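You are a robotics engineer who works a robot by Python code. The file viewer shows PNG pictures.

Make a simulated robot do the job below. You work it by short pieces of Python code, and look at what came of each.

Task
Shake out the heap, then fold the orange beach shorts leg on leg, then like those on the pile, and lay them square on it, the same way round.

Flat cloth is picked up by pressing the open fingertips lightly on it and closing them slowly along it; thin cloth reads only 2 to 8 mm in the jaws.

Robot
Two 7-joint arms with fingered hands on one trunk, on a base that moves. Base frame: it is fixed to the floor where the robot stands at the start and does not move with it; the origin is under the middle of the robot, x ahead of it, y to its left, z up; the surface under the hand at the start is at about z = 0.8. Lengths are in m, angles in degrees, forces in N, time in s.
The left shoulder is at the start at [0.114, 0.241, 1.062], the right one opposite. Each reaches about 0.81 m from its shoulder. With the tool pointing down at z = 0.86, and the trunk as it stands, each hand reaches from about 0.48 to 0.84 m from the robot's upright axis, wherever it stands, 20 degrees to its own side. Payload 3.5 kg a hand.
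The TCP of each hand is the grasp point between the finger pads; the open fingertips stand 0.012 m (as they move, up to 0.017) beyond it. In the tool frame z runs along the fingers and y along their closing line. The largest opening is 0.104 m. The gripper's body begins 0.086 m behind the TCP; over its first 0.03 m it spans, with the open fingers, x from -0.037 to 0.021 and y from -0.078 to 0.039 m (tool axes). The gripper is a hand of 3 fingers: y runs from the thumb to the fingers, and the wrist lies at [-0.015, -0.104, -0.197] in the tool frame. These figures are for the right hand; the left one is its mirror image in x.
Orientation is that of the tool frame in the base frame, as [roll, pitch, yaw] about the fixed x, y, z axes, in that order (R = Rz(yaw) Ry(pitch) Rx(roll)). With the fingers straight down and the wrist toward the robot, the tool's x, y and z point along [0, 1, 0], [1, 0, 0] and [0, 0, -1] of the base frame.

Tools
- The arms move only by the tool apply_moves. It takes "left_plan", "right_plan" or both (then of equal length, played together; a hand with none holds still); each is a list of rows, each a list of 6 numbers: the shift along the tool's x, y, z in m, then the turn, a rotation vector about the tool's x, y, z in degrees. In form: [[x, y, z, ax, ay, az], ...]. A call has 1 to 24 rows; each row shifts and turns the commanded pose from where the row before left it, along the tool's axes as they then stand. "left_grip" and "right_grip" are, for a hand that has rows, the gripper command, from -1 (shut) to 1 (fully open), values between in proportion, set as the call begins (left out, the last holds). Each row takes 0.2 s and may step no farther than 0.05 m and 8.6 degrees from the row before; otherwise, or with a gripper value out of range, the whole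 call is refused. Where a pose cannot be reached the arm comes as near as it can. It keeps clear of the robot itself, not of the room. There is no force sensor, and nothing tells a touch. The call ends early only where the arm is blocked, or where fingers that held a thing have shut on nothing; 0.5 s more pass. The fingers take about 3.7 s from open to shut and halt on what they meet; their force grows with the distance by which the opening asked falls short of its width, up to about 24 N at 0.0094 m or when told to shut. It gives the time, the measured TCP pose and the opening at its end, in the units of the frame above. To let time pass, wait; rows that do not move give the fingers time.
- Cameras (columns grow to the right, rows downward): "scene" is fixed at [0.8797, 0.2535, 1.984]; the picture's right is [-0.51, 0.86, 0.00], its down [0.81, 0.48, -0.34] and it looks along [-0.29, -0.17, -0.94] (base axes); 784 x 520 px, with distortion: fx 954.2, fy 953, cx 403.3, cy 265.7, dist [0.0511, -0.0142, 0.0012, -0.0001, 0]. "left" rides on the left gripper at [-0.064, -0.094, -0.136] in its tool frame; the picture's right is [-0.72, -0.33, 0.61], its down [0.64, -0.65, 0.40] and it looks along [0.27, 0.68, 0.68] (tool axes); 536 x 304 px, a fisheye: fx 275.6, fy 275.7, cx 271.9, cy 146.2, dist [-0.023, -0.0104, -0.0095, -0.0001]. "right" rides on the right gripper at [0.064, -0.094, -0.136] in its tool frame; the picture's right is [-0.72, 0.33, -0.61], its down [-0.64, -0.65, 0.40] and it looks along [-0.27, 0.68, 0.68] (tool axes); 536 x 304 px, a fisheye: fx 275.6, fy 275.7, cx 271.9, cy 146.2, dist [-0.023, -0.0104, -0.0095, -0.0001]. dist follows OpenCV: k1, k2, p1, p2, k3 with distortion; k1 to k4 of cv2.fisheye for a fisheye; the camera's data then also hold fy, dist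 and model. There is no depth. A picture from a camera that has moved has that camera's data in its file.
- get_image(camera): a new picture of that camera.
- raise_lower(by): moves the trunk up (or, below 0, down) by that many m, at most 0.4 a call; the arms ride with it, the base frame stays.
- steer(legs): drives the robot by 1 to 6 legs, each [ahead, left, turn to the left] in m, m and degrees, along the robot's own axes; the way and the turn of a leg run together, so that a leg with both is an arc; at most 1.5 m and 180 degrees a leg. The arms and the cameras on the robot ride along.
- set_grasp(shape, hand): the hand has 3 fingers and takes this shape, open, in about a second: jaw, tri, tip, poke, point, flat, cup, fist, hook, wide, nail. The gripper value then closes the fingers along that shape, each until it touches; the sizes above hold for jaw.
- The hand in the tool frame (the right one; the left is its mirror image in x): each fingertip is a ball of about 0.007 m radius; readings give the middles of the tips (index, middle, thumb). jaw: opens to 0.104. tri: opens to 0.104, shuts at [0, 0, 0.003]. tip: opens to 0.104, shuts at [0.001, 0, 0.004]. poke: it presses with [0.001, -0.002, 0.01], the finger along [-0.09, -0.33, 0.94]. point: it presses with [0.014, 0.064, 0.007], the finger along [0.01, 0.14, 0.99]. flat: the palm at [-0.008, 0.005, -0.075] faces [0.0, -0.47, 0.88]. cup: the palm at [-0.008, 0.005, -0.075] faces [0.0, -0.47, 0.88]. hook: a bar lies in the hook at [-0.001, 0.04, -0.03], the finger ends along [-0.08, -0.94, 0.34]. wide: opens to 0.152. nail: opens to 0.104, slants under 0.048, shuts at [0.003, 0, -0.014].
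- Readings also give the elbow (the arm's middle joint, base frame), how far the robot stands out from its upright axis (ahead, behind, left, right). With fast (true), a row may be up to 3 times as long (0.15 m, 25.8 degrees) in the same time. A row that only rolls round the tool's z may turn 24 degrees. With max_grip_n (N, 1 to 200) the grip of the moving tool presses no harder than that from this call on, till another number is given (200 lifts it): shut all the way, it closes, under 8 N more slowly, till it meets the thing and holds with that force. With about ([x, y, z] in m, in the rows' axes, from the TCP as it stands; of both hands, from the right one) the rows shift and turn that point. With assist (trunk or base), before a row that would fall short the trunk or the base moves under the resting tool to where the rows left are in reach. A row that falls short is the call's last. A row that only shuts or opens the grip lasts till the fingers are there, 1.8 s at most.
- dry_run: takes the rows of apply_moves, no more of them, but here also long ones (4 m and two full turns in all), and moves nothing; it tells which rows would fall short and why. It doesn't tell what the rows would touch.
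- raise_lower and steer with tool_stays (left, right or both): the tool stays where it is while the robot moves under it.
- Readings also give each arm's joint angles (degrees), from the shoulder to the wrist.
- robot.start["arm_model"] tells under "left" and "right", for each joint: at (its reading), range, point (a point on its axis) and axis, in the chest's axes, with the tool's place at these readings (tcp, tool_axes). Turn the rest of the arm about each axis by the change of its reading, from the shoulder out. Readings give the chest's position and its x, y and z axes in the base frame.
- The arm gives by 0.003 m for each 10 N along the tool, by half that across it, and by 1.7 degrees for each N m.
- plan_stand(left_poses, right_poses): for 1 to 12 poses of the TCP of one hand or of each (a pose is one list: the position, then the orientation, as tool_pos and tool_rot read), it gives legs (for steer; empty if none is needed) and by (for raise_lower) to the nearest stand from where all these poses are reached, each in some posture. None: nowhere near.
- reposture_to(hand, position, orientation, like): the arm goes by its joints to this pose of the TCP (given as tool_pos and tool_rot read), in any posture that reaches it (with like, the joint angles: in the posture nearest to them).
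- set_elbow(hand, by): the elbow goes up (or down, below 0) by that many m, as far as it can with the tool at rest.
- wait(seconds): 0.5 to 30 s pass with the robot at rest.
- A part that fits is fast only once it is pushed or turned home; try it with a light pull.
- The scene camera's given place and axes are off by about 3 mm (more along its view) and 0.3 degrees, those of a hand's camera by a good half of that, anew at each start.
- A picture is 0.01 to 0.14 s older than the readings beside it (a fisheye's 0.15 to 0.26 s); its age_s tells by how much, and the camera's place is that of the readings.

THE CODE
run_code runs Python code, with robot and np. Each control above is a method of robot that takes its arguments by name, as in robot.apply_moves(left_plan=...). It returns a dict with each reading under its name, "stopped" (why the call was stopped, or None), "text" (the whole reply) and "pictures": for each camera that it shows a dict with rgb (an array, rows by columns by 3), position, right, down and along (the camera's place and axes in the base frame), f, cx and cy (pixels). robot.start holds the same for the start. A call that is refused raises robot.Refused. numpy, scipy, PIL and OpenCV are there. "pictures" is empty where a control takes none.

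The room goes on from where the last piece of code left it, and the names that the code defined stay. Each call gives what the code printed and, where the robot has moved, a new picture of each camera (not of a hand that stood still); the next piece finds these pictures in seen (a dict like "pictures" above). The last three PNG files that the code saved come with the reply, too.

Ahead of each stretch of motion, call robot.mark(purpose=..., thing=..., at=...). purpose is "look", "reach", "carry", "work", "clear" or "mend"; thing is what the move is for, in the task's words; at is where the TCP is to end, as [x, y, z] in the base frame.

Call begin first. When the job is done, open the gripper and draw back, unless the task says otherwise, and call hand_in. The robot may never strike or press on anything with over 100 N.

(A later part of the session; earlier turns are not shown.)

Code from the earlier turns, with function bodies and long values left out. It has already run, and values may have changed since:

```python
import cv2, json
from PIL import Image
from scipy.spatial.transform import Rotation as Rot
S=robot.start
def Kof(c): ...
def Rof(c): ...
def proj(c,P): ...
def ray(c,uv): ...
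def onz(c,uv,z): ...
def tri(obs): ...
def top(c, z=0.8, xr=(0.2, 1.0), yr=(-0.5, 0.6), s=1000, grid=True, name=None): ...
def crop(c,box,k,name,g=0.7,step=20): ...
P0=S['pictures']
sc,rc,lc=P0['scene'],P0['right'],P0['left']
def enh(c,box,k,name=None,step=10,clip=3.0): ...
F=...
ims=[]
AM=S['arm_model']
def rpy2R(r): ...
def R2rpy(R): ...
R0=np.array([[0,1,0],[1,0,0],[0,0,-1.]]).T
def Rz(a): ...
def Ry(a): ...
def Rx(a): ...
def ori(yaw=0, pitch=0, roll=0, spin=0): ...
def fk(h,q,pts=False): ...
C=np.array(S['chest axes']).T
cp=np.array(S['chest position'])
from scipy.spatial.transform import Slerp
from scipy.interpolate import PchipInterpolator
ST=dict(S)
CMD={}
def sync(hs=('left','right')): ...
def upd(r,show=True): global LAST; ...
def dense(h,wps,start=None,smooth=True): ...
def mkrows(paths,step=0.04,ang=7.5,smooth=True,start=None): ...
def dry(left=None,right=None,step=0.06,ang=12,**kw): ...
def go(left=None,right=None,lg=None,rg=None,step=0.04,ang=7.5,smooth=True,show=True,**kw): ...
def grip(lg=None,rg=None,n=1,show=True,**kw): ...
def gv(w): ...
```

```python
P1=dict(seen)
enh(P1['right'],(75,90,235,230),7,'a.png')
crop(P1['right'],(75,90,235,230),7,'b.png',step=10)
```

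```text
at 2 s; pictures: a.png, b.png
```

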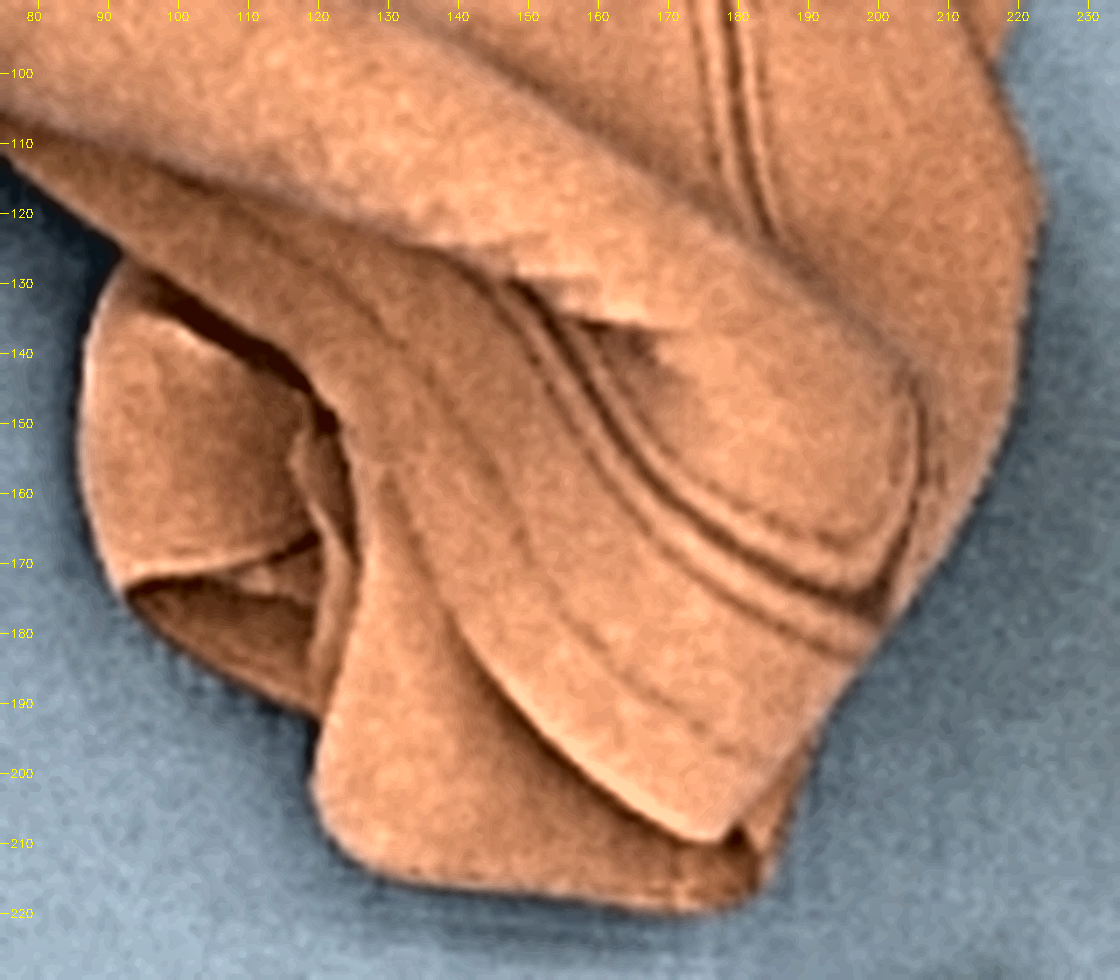

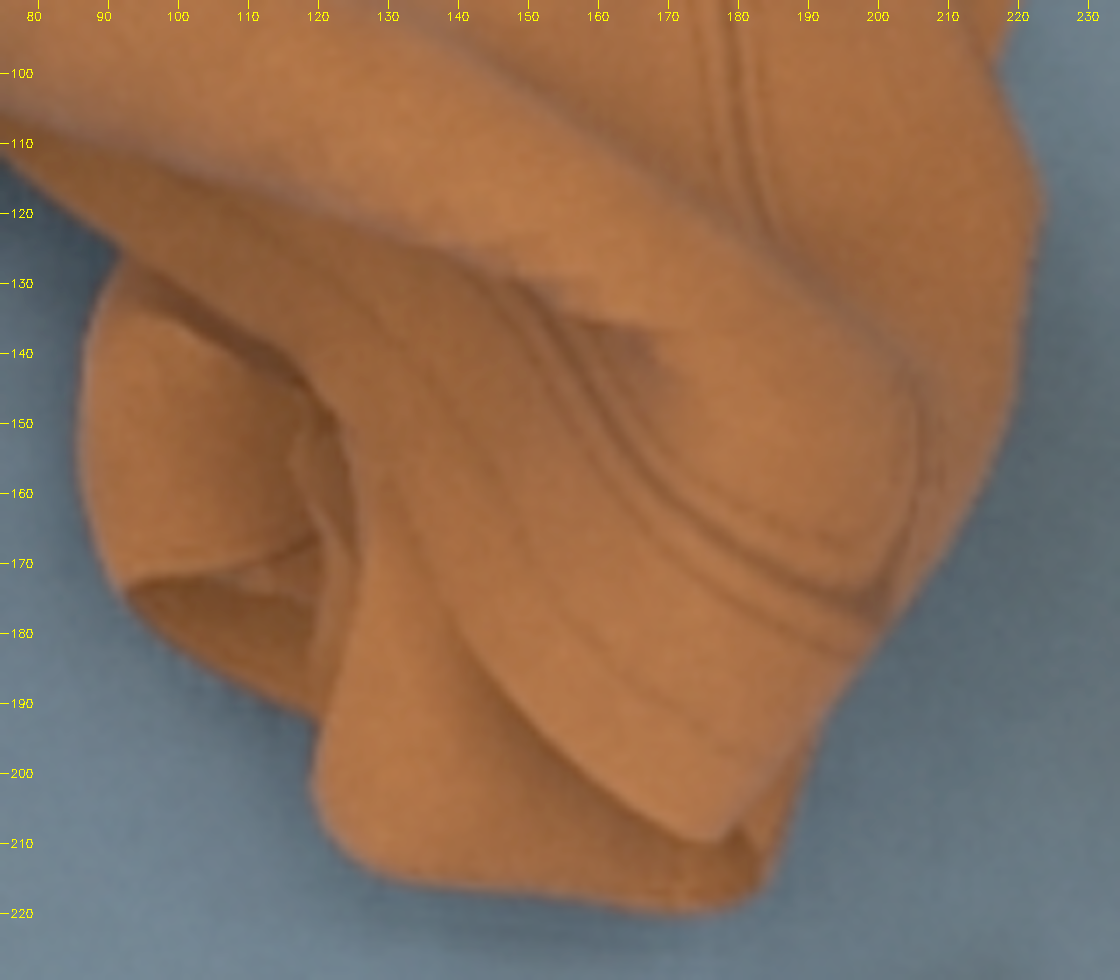

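```python
r1=P1['right']
F={'junction':[(rc,(159,179)),(r1,(200,176))],
'junction+sc':[(rc,(159,179)),(r1,(200,176)),(sc,(333,296))],
'edge':[(rc,(152.5,204)),(r1,(176,209)),(lc,(489.5,40))],
'corner':[(rc,(158,206)),(r1,(183,217)),(sc,(325.5,282))],
'bump2':[(rc,(95,204)),(r1,(93,174)),(sc,(406,270)),(lc,(492,84))],
'crease end':[(rc,(134,166.5)),(r1,(171,136)),(lc,(467,35))],
'band in':[(rc,(124,167)),(r1,(148,130)),(lc,(468,44))],
}
for k,v in F.items():
    p,e=tri(v);print(k,np.round(p,3),e)
for z in(0.80,0.805):
    print(onz(r1,[(125,212),(183,217),(93,174)],z), onz(sc,[(368,259),(325.5,282),(406,270)],z))
```

```text
junction [ 0.601 -0.005  0.848] [array([-0.4,  0.1]), array([0.7, 0.2])]
junction+sc [ 0.603 -0.007  0.845] [array([1. , 0.4]), array([2.6, 2.1]), array([3.8, 0.9])]
edge [ 0.566 -0.02   0.83 ] [array([-0.8,  1.7]), array([-1.4,  1.6]), array([-2.1, -1.5])]
corner [ 0.583 -0.033  0.806] [array([1.5, 0.4]), array([2.4, 2.2]), array([4.5, 1.3])]
bump2 [0.514 0.047 0.809] [array([1.7, 2. ]), array([1. , 1.3]), array([ 3.9, -0.5]), array([-1.7, -0.8])]
crease end [0.576 0.034 0.876] [array([-0.9,  1.3]), array([-0.8,  1.2]), array([-1.6, -1.2])]
band in [0.565 0.047 0.871] [array([-2.9,  1.9]), array([3.3, 1. ]), array([-1.1, -1.1])]
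[[ 0.5290674   0.00291343  0.8       ]
 [ 0.58399295 -0.03011207  0.8       ]
 [ 0.51542681  0.05141745  0.8       ]] [[ 0.52682717 -0.00943267  0.8       ]
 [ 0.58266906 -0.04064042  0.8       ]
 [ 0.51455952  0.04169167  0.8       ]]
[[ 0.52787372  0.00237857  0.805     ]
 [ 0.58180388 -0.03004842  0.805     ]
 [ 0.51448033  0.05000358  0.805     ]] [[ 0.52831734 -0.00832231  0.805     ]
 [ 0.58392341 -0.03939827  0.805     ]
 [ 0.5161015   0.04258614  0.805     ]]
at 2 s; pictures: none, as the robot has not moved
```

```python
robot.mark(purpose='reach',thing='waistband of the orange beach shorts',at=[0.592,0.0,0.828])
go(right=[((0.592,-0.002,0.885),ori(10)),((0.592,0.0,0.828),ori(10))],step=0.025,smooth='p')
grip(rg=-1)
if ST['right_grip_width']>0.02: grip(rg=-1)
```

```text
t 3.1 stopped None base [0.0002, -0.0013, -0.2] chest [0.0953, 0.0, 1.0676]
  left [0.4284, 0.3496, 1.0797] [-180.0, 0.1, 90.1] w 0.1037 q [140.0, 80.6, -77.9, 123.8, 95.2, -98.3, 43.7] el [0.174, 0.534, 1.111]
  right [0.592, 0.0005, 0.8283] [-179.9, -0.1, 99.9] w 0.0883 q [104.8, 16.5, -96.2, 95.6, 52.9, -72.6, 77.0] el [0.412, -0.299, 1.057]
t 7.0 stopped None base [0.0002, -0.0013, -0.2] chest [0.0952, 0.0, 1.0676]
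  left [0.4283, 0.3496, 1.0797] [-180.0, 0.2, 90.1] w 0.1037 q [140.0, 80.6, -77.9, 123.8, 95.2, -98.3, 43.7] el [0.174, 0.534, 1.111]
  right [0.5921, 0.0006, 0.8285] [-179.9, -0.1, 99.9] w 0.0 q [104.8, 16.5, -96.2, 95.5, 52.9, -72.5, 77.0] el [0.412, -0.299, 1.057]
at 7 s; pictures: scene, right
```

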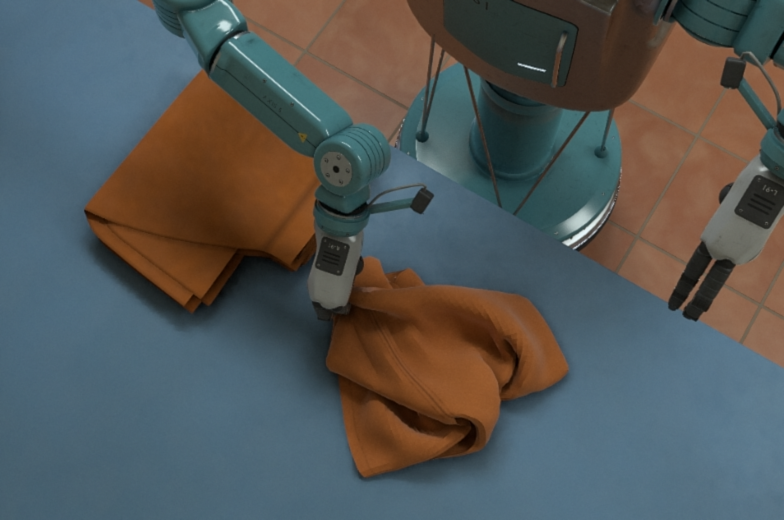

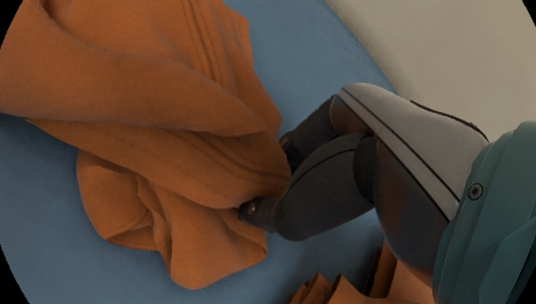

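```python
dry(right=[((0.60,0.05,1.0),ori(15,10)),((0.62,0.12,1.38),ori(25,65))])
robot.mark(purpose='work',thing='shake out the heap',at=[0.62,0.12,1.38])
go(right=[((0.60,0.05,1.0),ori(15,10))],step=0.03)
```

```text
10 rows: every row is in reach
right fingertips at the last pose, as now bent (base frame): [[0.622, 0.129, 1.382], [0.627, 0.115, 1.38], [0.618, 0.12, 1.369]]
t 9.6 stopped None base [0.0002, -0.0013, -0.2] chest [0.0953, 0.0, 1.0673]
  left [0.4283, 0.3495, 1.0797] [-180.0, 0.1, 90.1] w 0.1037 q [140.0, 80.6, -77.9, 123.7, 95.2, -98.3, 43.7] el [0.175, 0.533, 1.111]
  right [0.5999, 0.0504, 1.0006] [170.1, 0.0, 105.0] w 0.0 q [120.5, 10.9, -86.7, 91.6, 61.7, -77.3, 69.7] el [0.405, -0.269, 1.142]
at 10 s; pictures: scene, right
```

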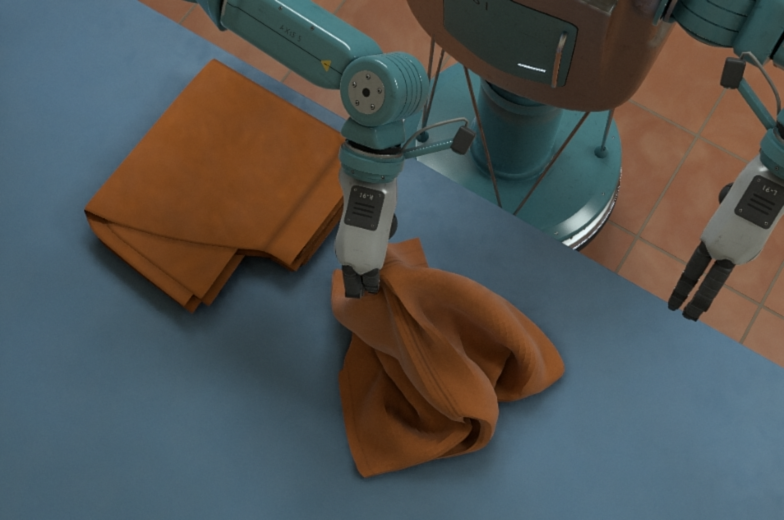

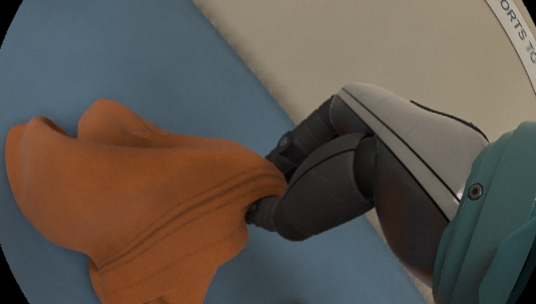

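```python
P2=dict(seen)
go(right=[((0.62,0.12,1.38),ori(20,55))],step=0.04)
P3=dict(seen)
P3['left']=robot.get_image(camera='left')['pictures']['left']
crop(P3['left'],(0,0,536,304),2,'a.png',step=40)
crop(P3['right'],(0,0,536,304),2.4,'b.png',step=40)
```

```text
t 13.6 stopped None base [0.0002, -0.0013, -0.2] chest [0.0955, 0.0, 1.0674]
  left [0.4285, 0.3497, 1.0795] [-180.0, 0.1, 90.1] w 0.1037 q [140.0, 80.6, -77.9, 123.8, 95.2, -98.3, 43.7] el [0.174, 0.534, 1.111]
  right [0.6202, 0.1205, 1.3806] [124.9, 0.2, 110.1] w 0.0 q [148.0, -2.8, -78.7, 59.0, 50.9, -57.8, 59.7] el [0.331, -0.197, 1.269]
at 14 s; pictures: scene, right, a.png, b.png
```

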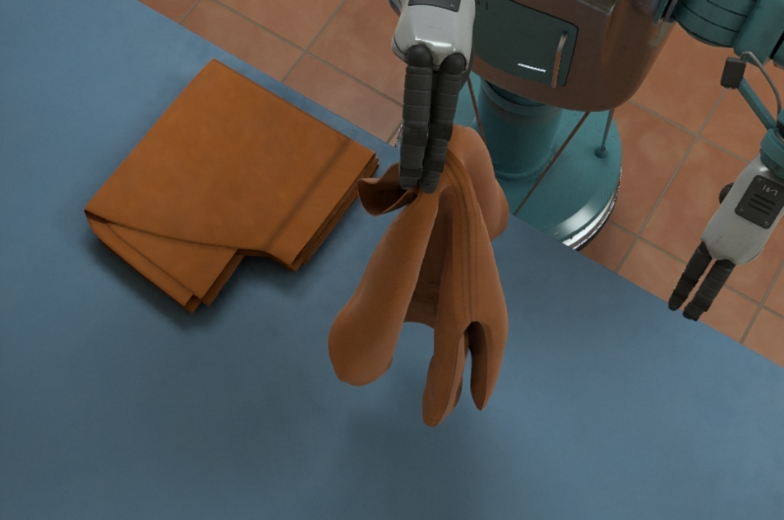

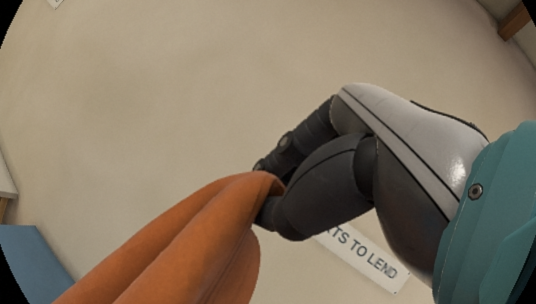

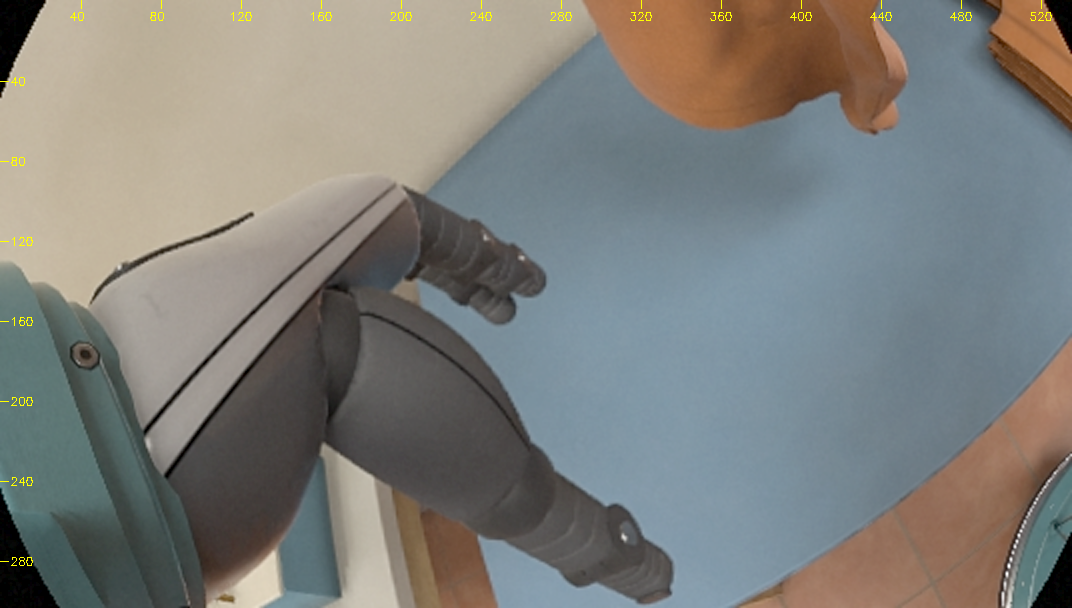

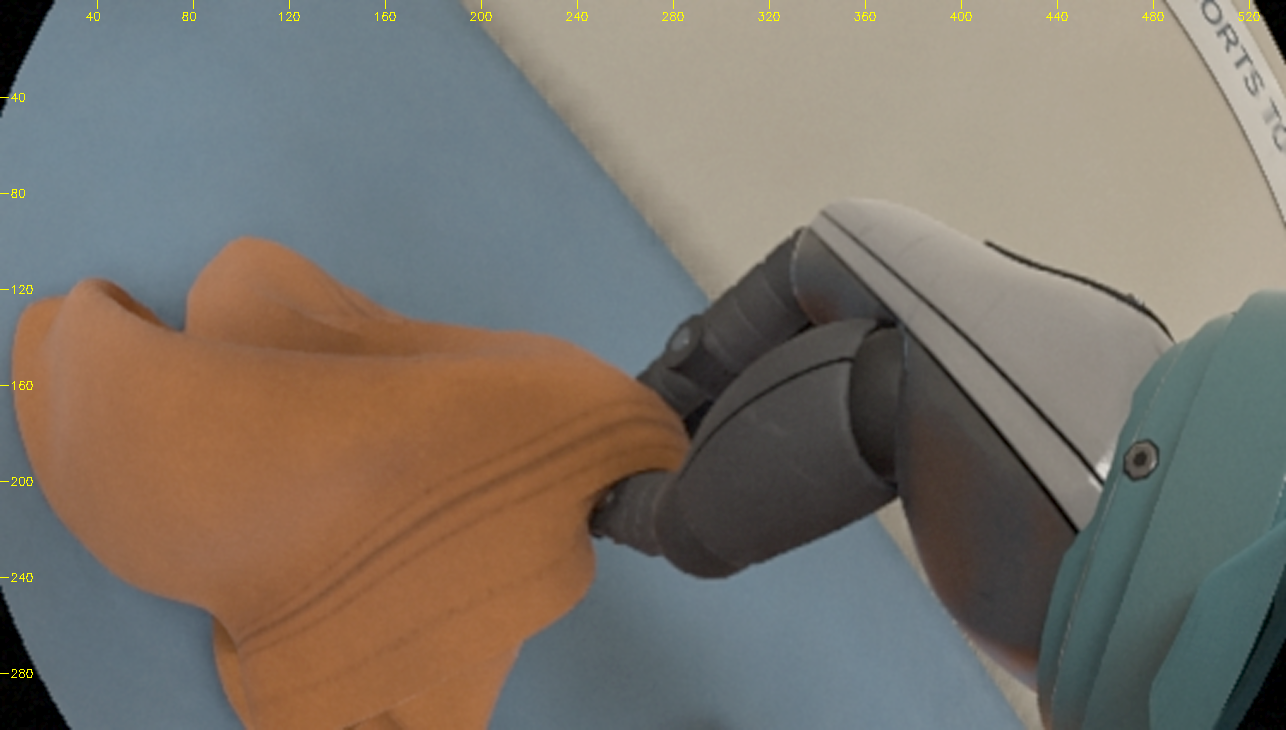

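```python
P3=dict(seen);P3['left']=robot.get_image(camera='left')['pictures']['left']
enh(P3['scene'],(310,100,530,440),3.4,'a.png',step=20)
enh(P3['scene'],(345,115,515,260),7,'b.png',step=10)
enh(P3['left'],(280,0,470,80),6,'c.png',step=10)
print(list(LAST['pictures'].keys()))
```

```text
[]
at 17 s; pictures: a.png, b.png, c.png
```

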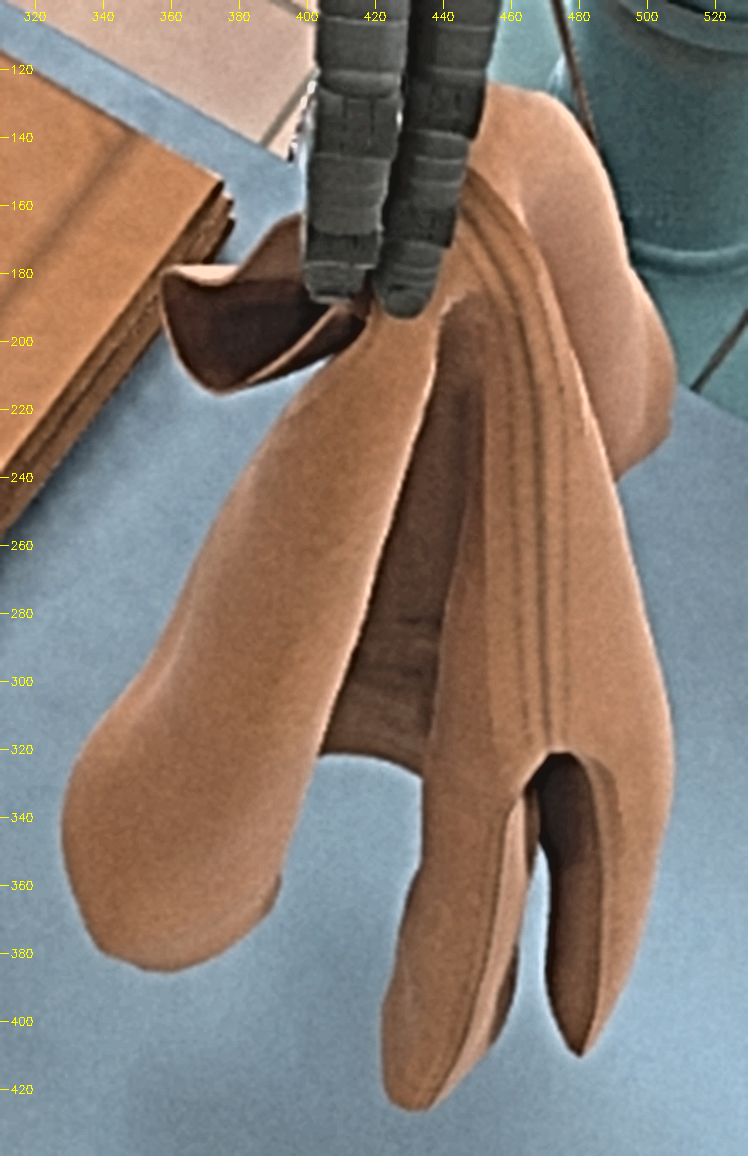

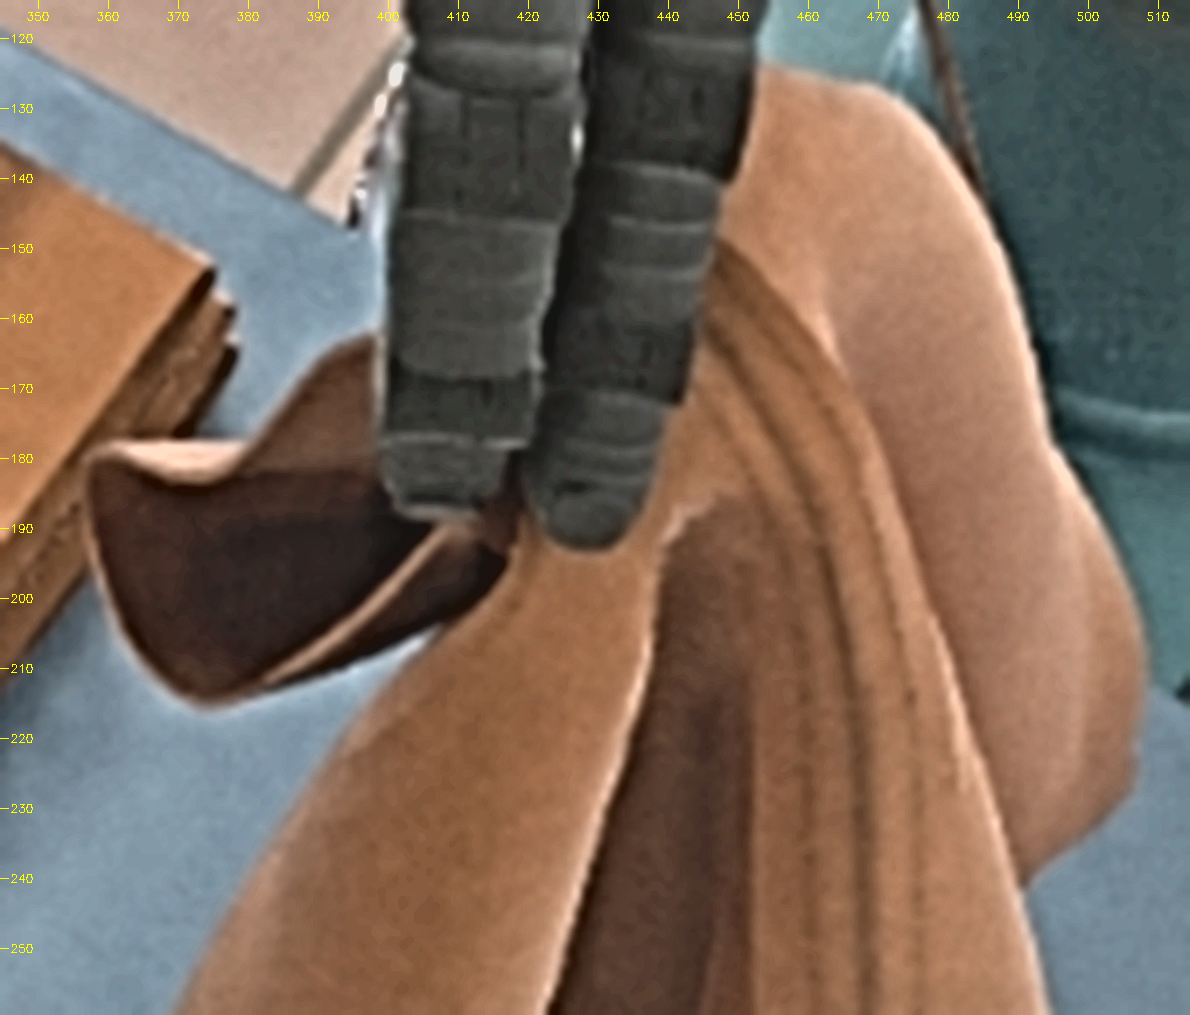

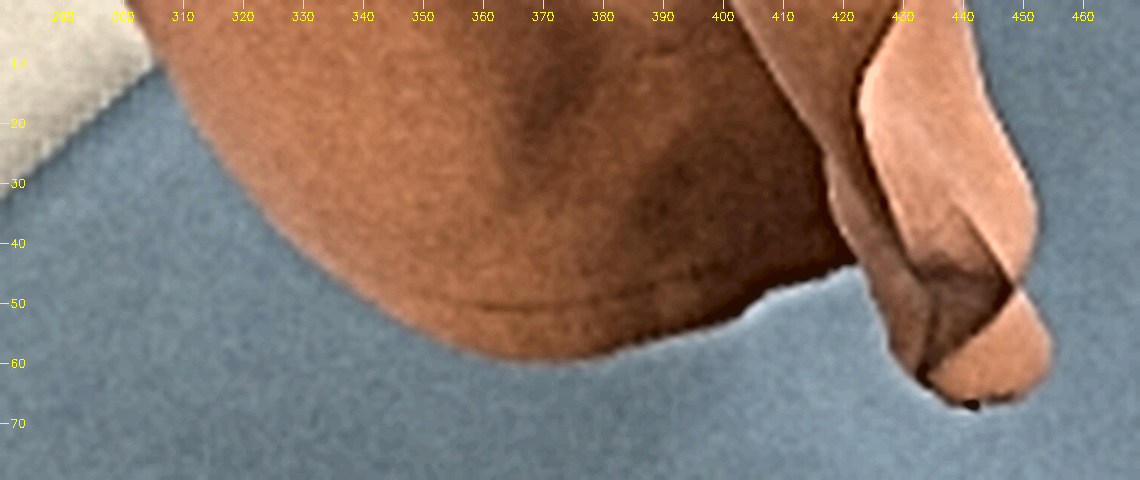

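```python
wl=[((0.46,0.29,1.17),ori(-35,55))]
dry(left=wl)
robot.mark(purpose='reach',thing='waistband corner of the orange beach shorts',at=[0.46,0.29,1.17])
go(left=wl,lg=gv(0.075))
def snap(cams=('scene','left','right')):
    return {c:robot.get_image(camera=c)['pictures'][c] for c in cams}
P4=snap()
crop(P4['left'],(236,0,536,304),3.6,'a.png')
```

```text
6 rows: every row is in reach
left fingertips at the last pose, as now bent (base frame): [[0.486, 0.265, 1.216], [0.497, 0.278, 1.216], [0.434, 0.308, 1.121]]
t 22.0 stopped None base [0.0002, -0.0013, -0.2] chest [0.0953, 0.0, 1.0674]
  left [0.46, 0.2905, 1.1703] [125.2, 0.1, 54.9] w 0.0749 q [136.4, 102.5, -83.8, 131.7, 111.8, -29.4, -0.2] el [0.081, 0.541, 1.046]
  right [0.6199, 0.1199, 1.3805] [124.8, 0.2, 110.2] w 0.0 q [147.9, -2.7, -78.7, 59.3, 50.8, -57.8, 59.9] el [0.332, -0.198, 1.269]
at 22 s; pictures: scene, left, a.png
```

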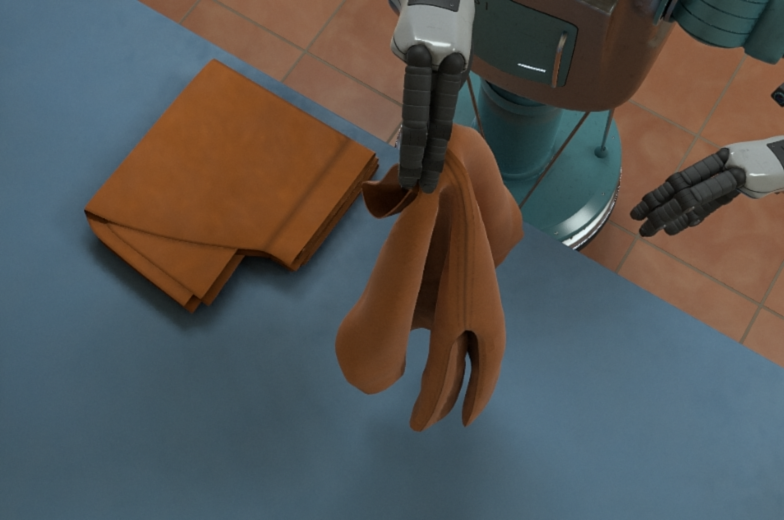

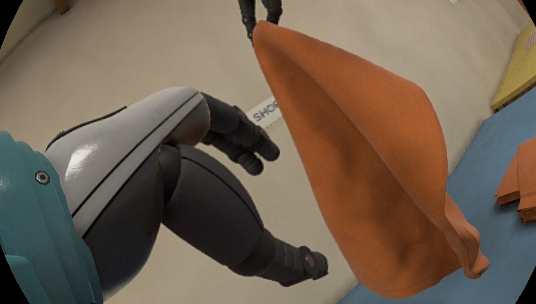

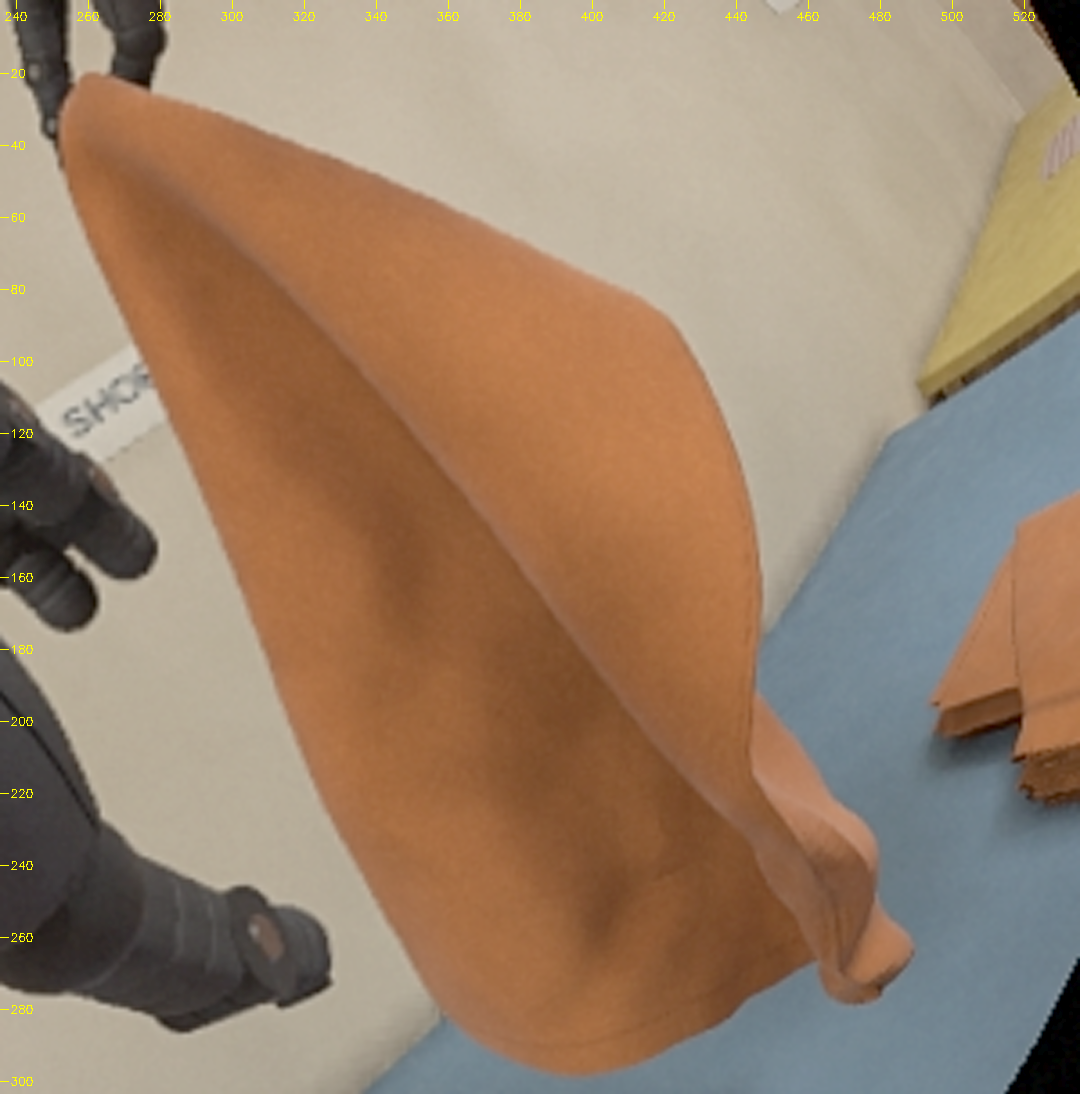

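```python
P5=snap()
enh(P5['right'],(40,150,320,304),4,'a.png',step=20)
enh(P5['left'],(236,0,536,304),3.6,'b.png',step=20)
enh(P5['scene'],(310,100,540,440),3.2,'c.png',step=20)
print(P5['right']['position'],P5['left']['position'])
```

```text
[0.4432 0.1229 1.3808] [0.2896 0.3322 1.1712]
at 22 s; pictures: a.png, b.png, c.png
```

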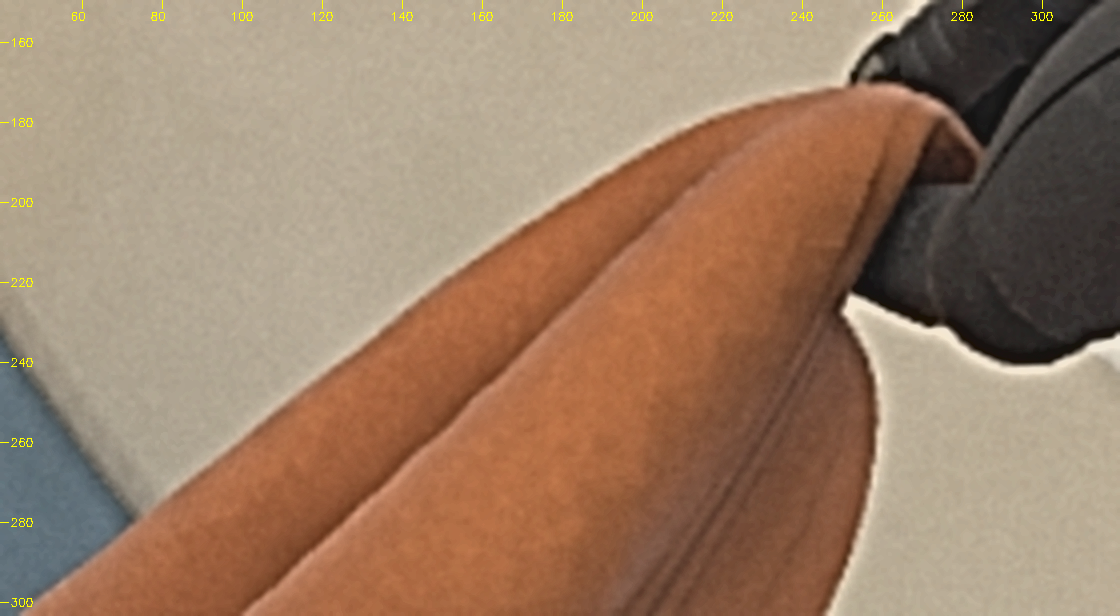

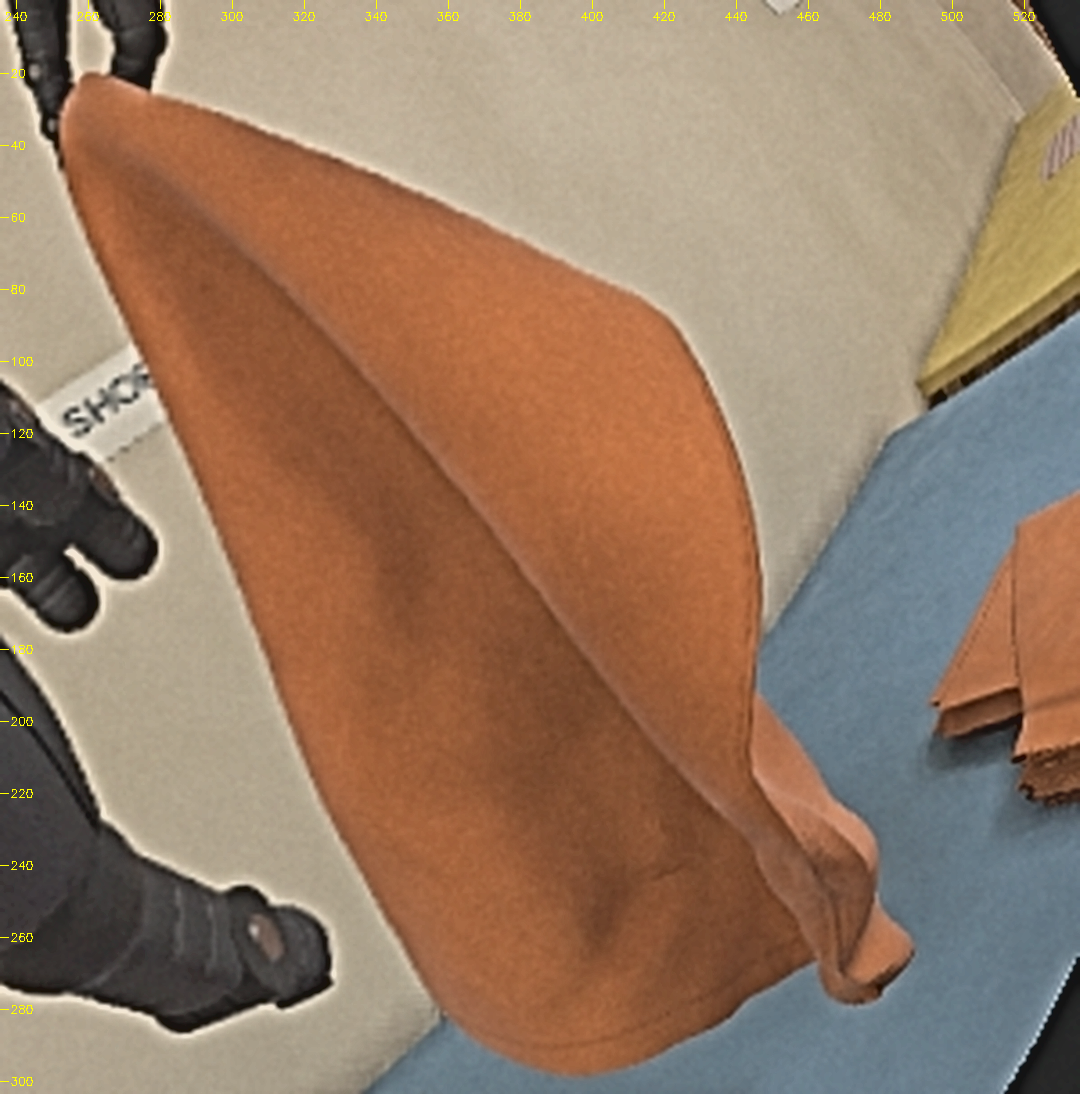

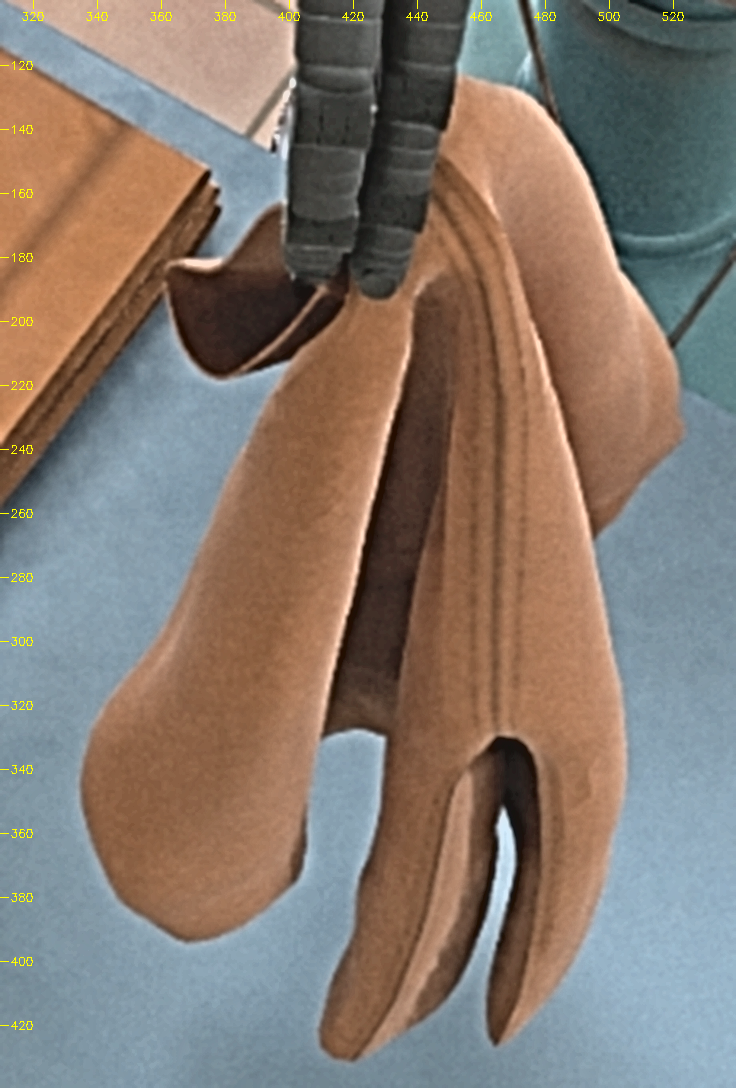

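```python
top(P0['scene'],z=0,xr=(-0.6,0.6),yr=(-1.0,1.0),s=450,name='a.png')
crop(P0['left'],(60,150,400,304),3.5,'b.png')
print(tri([(P5['scene'],(480,130)),(P5['left'],(420,88))]))
print(tri([(P5['scene'],(522,234)),(P5['left'],(468,275))]))
for uv in[(362,182),(378,218),(395,163)]:
    print(uv,[np.round(onz(P5['scene'],uv,z)[0],3) for z in(1.3,1.25,1.2,1.15)])
print(onz(P0['left'],[(200,255),(212,303),(238,265),(250,303)],0.8))
```

```text
(array([0.472879  , 0.0989898 , 1.16640212]), [array([0.7, 5.2]), array([ 1.5, -4.4])])
(array([0.47630222, 0.17775852, 0.98833871]), [array([ 6.7, 10.1]), array([  7.9, -11. ])])
(362, 182) [array([0.623, 0.064, 1.3  ]), array([0.604, 0.05 , 1.25 ]), array([0.585, 0.036, 1.2  ]), array([0.567, 0.022, 1.15 ])]
(378, 218) [array([0.643, 0.091, 1.3  ]), array([0.626, 0.079, 1.25 ]), array([0.608, 0.067, 1.2  ]), array([0.591, 0.055, 1.15 ])]
(395, 163) [array([0.596, 0.078, 1.3  ]), array([0.575, 0.065, 1.25 ]), array([0.554, 0.052, 1.2  ]), array([0.533, 0.039, 1.15 ])]
[[0.63848559 0.7438771  0.8       ]
 [0.51065307 0.74379226 0.8       ]
 [0.55896652 0.6355249  0.8       ]
 [0.4710372  0.6366601  0.8       ]]
at 22 s; pictures: a.png, b.png
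```

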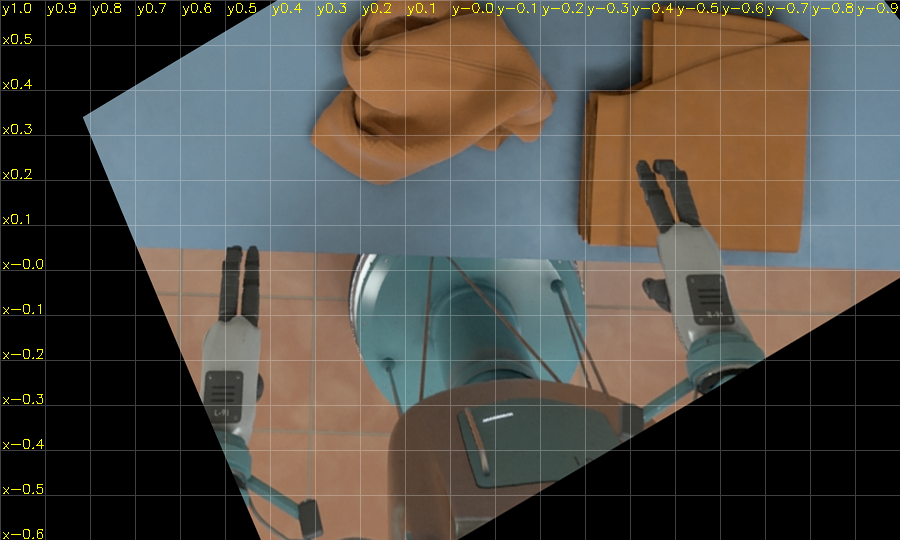

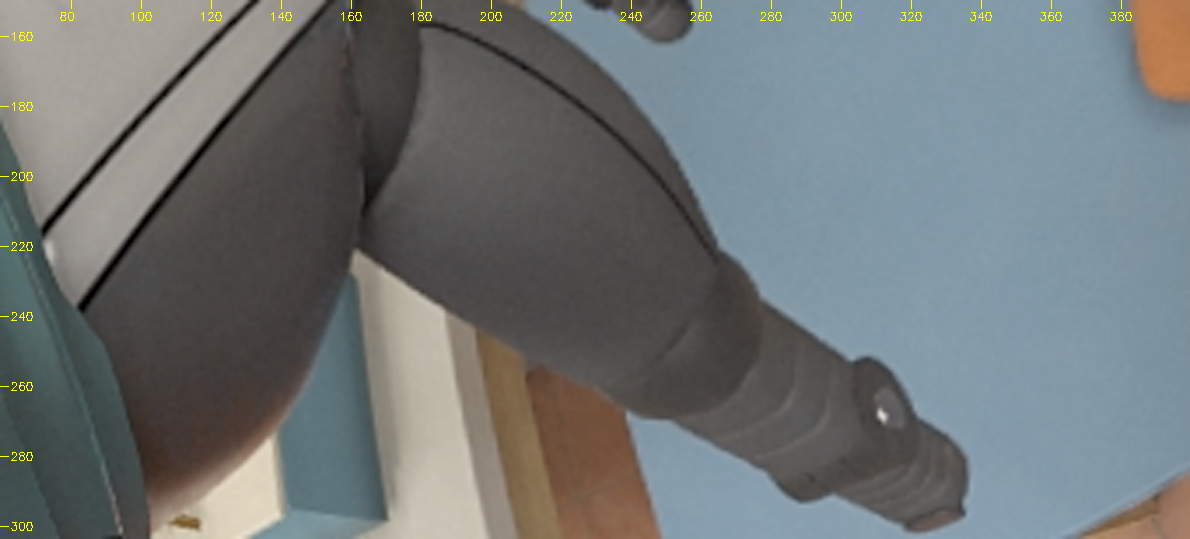

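```python
from scipy.optimize import least_squares
def chestT(base=None,dz=0):
    # chest pose for a base pose (x,y,heading), trunk as at the start plus dz
    if base is None: return np.array(ST['chest position']),np.array(ST['chest axes']).T
    Rb=Rz(base[2]);return Rb@np.array([0.0952,0,1.0675+dz])+[base[0],base[1],0],Rb@np.array(S['chest axes']).T
def ik(h,p,R,base=None,dz=0,q0=None,full=False):
    cp,C=chestT(base,dz);pt=C.T@(np.array(p)-cp);Rt=C.T@R
    rg=np.array(AM[h]['range']);mid=rg.mean(1);half=(rg[:,1]-rg[:,0])/2
    q0=np.array(q0 if q0 is not None else [115,30,-88,95,70,-60,50.])
    def f(q):
        a,B=fk(h,q)
        return np.r_[(a-pt)*1000,Rot.from_matrix(Rt.T@B).as_rotvec(degrees=True)*3,((q-mid)/half)**3*0.8,(q-q0)*0.004]
    s=least_squares(f,np.clip(q0,rg[:,0]+1,rg[:,1]-1),bounds=(rg[:,0],rg[:,1]),max_nfev=60)
    a,B,PP=fk(h,s.x,True);e=np.linalg.norm(a-pt);ea=np.degrees(Rot.from_matrix(Rt.T@B).magnitude())
    W=PP@C.T+cp
    if full: return s.x,e,ea,W
    print(h,np.round(p,2),'err %.3f %.1f'%(e,ea),'q',np.round(s.x),'el',np.round(W[3],2),'wr',np.round(W[5],2))
    return s.x
for yaw,pit,sp,p in[(0,45,85,(0.62,0.12,1.38)),(0,45,85,(0.62,0.08,1.36)),(-10,45,75,(0.62,0.08,1.36)),(0,55,95,(0.64,0.10,1.36))]:
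    ik('right',p,ori(yaw,pit,0,sp),(0,0.27,0),0,ST['right_joint angles'])
ik('left',(0.58,0.15,1.2),ori(-35,60),(0,0.27,0),0,ST['left_joint angles'])
```

```text
right [0.62 0.12 1.38] err 0.004 1.8 q [ 159.  -14. -108.   11.   75. -103.  104.] el [0.29 0.13 1.29] wr [0.46 0.22 1.49]
right [0.62 0.08 1.36] err 0.000 0.0 q [ 155.    3.  -90.   38.   59. -112.  113.] el [0.31 0.04 1.29] wr [0.46 0.18 1.48]
right [0.62 0.08 1.36] err 0.000 0.0 q [ 154.   -0.  -90.   36.   52. -113.  109.] el [0.31 0.06 1.29] wr [0.47 0.2  1.47]
right [0.64 0.1  1.36] err 0.000 0.0 q [ 152.   -1.  -84.   35.   51. -110.  127.] el [0.32 0.07 1.28] wr [0.48 0.21 1.47]
left [0.58 0.15 1.2 ] err 0.010 9.8 q [ 170.    1. -140.  104.  164.   40.   -4.] el [0.26 0.5  1.33] wr [0.44 0.32 1.2 ]
at 22 s; pictures: none, as the robot has not moved
```

```python
for yaw,pit,sp,p in[(10,65,90,(0.62,0.10,1.36)),(10,60,85,(0.62,0.10,1.36)),(0,65,80,(0.62,0.10,1.36)),(15,70,100,(0.64,0.10,1.36)),(0,60,70,(0.62,0.10,1.36))]:
    ik('right',p,ori(yaw,pit,0,sp),(0,0.27,0),0,ST['right_joint angles'])
for R in (ori(-35,60),ori(-35,45),ori(-35,60,0,-60),ori(-35,70,0,-80)):
    ik('left',(0.58,0.15,1.2),R,(0,0.27,0),0)
```

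```text
right [0.62 0.1  1.36] err 0.000 0.0 q [ 150.   19.  -81.   74.   53. -108.  138.] el [ 0.32 -0.04  1.27] wr [0.42 0.17 1.43]
right [0.62 0.1  1.36] err 0.000 0.0 q [ 151.   18.  -82.   71.   54. -108.  130.] el [ 0.32 -0.03  1.28] wr [0.42 0.17 1.44]
right [0.62 0.1  1.36] err 0.000 0.0 q [ 151.   15.  -85.   73.   46. -112.  135.] el [ 0.32 -0.02  1.28] wr [0.43 0.2  1.41]
right [0.64 0.1  1.36] err 0.000 0.0 q [ 147.   19.  -78.   72.   52. -104.  144.] el [ 0.33 -0.04  1.26] wr [0.43 0.15 1.43]
right [0.62 0.1  1.36] err 0.000 0.0 q [ 151.   16.  -84.   74.   46. -110.  123.] el [ 0.32 -0.03  1.28] wr [0.42 0.19 1.42]
left [0.58 0.15 1.2 ] err 0.000 0.0 q [112.  13. -69. 107.  16. -62.  71.] el [0.41 0.55 1.11] wr [0.41 0.29 1.21]
left [0.58 0.15 1.2 ] err 0.000 0.0 q [122.  11. -70.  97.  41. -63.  63.] el [0.4  0.54 1.16] wr [0.41 0.28 1.27]
left [0.58 0.15 1.2 ] err 0.000 0.0 q [129.  -2. -78.  94.  32. -98. 131.] el [0.39 0.47 1.19] wr [0.37 0.2  1.24]
left [0.58 0.15 1.2 ] err 0.000 0.0 q [ 124.   -6.  -74.   91.   27. -106.  150.] el [0.39 0.45 1.17] wr [0.36 0.18 1.24]
at 22 s; pictures: none, as the robot has not moved
```

```python
Rn=CMD['right'][1];res=[]
for tw in(-80,-100):
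  for y in(0.10,0.0):
    for ta in(0,25,50):
      for az in(range(0,360,60) if ta else[0]):
        T=Rot.from_rotvec(np.radians(ta)*np.array([np.cos(np.radians(az)),np.sin(np.radians(az)),0])).as_matrix()
        R=T@Rz(tw)@Rn
        q,e,ea,W=ik('right',(0.60,y,1.34),R,(0,0.27,0),0,[148,10,-80,65,50,-90,90],full=True)
        if e<0.001 and ea<0.5: print(tw,y,ta,az,np.round(q),'z',np.round(R[:,2],2),'y',np.round(R[:,1],2))
```

```text
-80 0.1 0 0 [ 156.   -3. -110.   57.   46. -115.   76.] z [ 0.41 -0.71 -0.57] y [ 0.29 -0.5   0.82]
-80 0.1 25 0 [ 154.   -7.  -97.   34.   49. -115.   76.] z [ 0.41 -0.4  -0.82] y [ 0.29 -0.8   0.53]
-80 0.1 25 120 [ 149.   -5.  -99.   50.   31. -115.   44.] z [ 0.2  -0.83 -0.52] y [ 0.59 -0.32  0.74]
-80 0.1 25 180 [ 157.    1. -119.   76.   33. -115.   71.] z [ 0.41 -0.89 -0.22] y [ 0.29 -0.1   0.95]
-80 0.1 25 240 [ 162.   -4. -130.   75.   46. -115.  103.] z [ 0.56 -0.8  -0.22] y [-0.05 -0.3   0.95]
-80 0.1 25 300 [ 160.   -2. -117.   63.   55. -115.  107.] z [ 0.62 -0.59 -0.52] y [-0.01 -0.67  0.74]
-80 0.1 50 120 [ 145.   -8.  -93.   43.   23. -113.   15.] z [ 0.03 -0.93 -0.37] y [ 0.83 -0.18  0.53]
-80 0.1 50 180 [ 120.   15.  -79.   92.  -38. -105.   22.] z [ 0.41 -0.9   0.17] y [0.29 0.31 0.91]
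-80 0.1 50 240 [ 105.    4.  -60.   78.  -72. -101.   62.] z [ 0.57 -0.8   0.17] y [-0.41 -0.09  0.91]
-80 0.1 50 300 [ 163.   -1. -121.   68.   61. -115.  137.] z [ 0.79 -0.49 -0.37] y [-0.26 -0.81  0.53]
-80 0.0 0 0 [ 156.   16. -107.   74.   38. -115.   75.] z [ 0.41 -0.71 -0.57] y [ 0.29 -0.5   0.82]
-80 0.0 25 0 [ 156.   13.  -99.   56.   52. -114.   79.] z [ 0.41 -0.4  -0.82] y [ 0.29 -0.8   0.53]
-80 0.0 25 60 [ 152.    5.  -95.   39.   42. -113.   47.] z [ 0.14 -0.55 -0.82] y [ 0.55 -0.65  0.53]
-80 0.0 25 120 [ 150.   14.  -99.   69.   29. -115.   45.] z [ 0.2  -0.83 -0.52] y [ 0.59 -0.32  0.74]
-80 0.0 25 180 [ 153.   21. -112.   90.   18. -115.   66.] z [ 0.41 -0.89 -0.22] y [ 0.29 -0.1   0.95]
-80 0.0 25 240 [ 162.   14. -128.   89.   34. -115.  103.] z [ 0.56 -0.8  -0.22] y [-0.05 -0.3   0.95]
-80 0.0 25 300 [ 160.   17. -113.   79.   45. -115.  105.] z [ 0.62 -0.59 -0.52] y [-0.01 -0.67  0.74]
-80 0.0 50 0 [ 156.   10.  -92.   34.   62. -113.   81.] z [ 0.41 -0.02 -0.91] y [ 0.29 -0.95  0.15]
-80 0.0 50 120 [ 148.   12.  -98.   65.   29. -113.   19.] z [ 0.03 -0.93 -0.37] y [ 0.83 -0.18  0.53]
-80 0.0 50 180 [119.  32. -78. 102. -34. -99.  25.] z [ 0.41 -0.9   0.17] y [0.29 0.31 0.91]
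-80 0.0 50 240 [ 107.   23.  -65.   91.  -60. -103.   66.] z [ 0.57 -0.8   0.17] y [-0.41 -0.09  0.91]
-80 0.0 50 300 [ 163.   17. -118.   83.   50. -115.  135.] z [ 0.79 -0.49 -0.37] y [-0.26 -0.81  0.53]
-100 0.1 25 180 [ 152.  -18. -143.   47.   47. -115.   73.] z [ 0.14 -0.97 -0.18] y [ 0.1  -0.17  0.98]
-100 0.1 50 120 [ 131.  -15.  -77.   31.  -21. -111.    6.] z [-0.15 -0.98 -0.15] y [ 0.7  -0.22  0.68]
-100 0.1 50 180 [ 110.    5.  -70.   71.  -69. -100.   25.] z [ 0.14 -0.96  0.25] y [0.1  0.26 0.96]
-100 0.0 0 0 [ 154.   -4. -129.   43.   51. -115.   73.] z [ 0.14 -0.81 -0.57] y [ 0.1  -0.56  0.82]
-100 0.0 25 120 [ 151.   -0. -124.   49.   38. -115.   50.] z [-0.04 -0.91 -0.4 ] y [ 0.42 -0.38  0.83]
-100 0.0 25 180 [ 159.   -2. -144.   68.   45. -115.   83.] z [ 0.14 -0.97 -0.18] y [ 0.1  -0.17  0.98]
-100 0.0 25 240 [ 160.   -6. -147.   61.   58. -115.  106.] z [ 0.31 -0.9  -0.3 ] y [-0.23 -0.37  0.9 ]
-100 0.0 25 300 [ 158.   -3. -132.   44.   64. -115.   99.] z [ 0.37 -0.67 -0.64] y [-0.18 -0.73  0.66]
-100 0.0 50 120 [ 149.    5. -117.   60.   26. -115.   26.] z [-0.15 -0.98 -0.15] y [ 0.7  -0.22  0.68]
-100 0.0 50 180 [110.  22. -72.  84. -62. -99.  28.] z [ 0.14 -0.96  0.25] y [0.1  0.26 0.96]
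-100 0.0 50 240 [ 102.    1.  -41.   64.  -89. -101.   70.] z [ 0.36 -0.93  0.03] y [-0.56 -0.19  0.81]
-100 0.0 50 300 [ 162.    1. -129.   51.   71. -115.  127.] z [ 0.61 -0.54 -0.58] y [-0.38 -0.84  0.38]
at 22 s; pictures: none, as the robot has not moved
```

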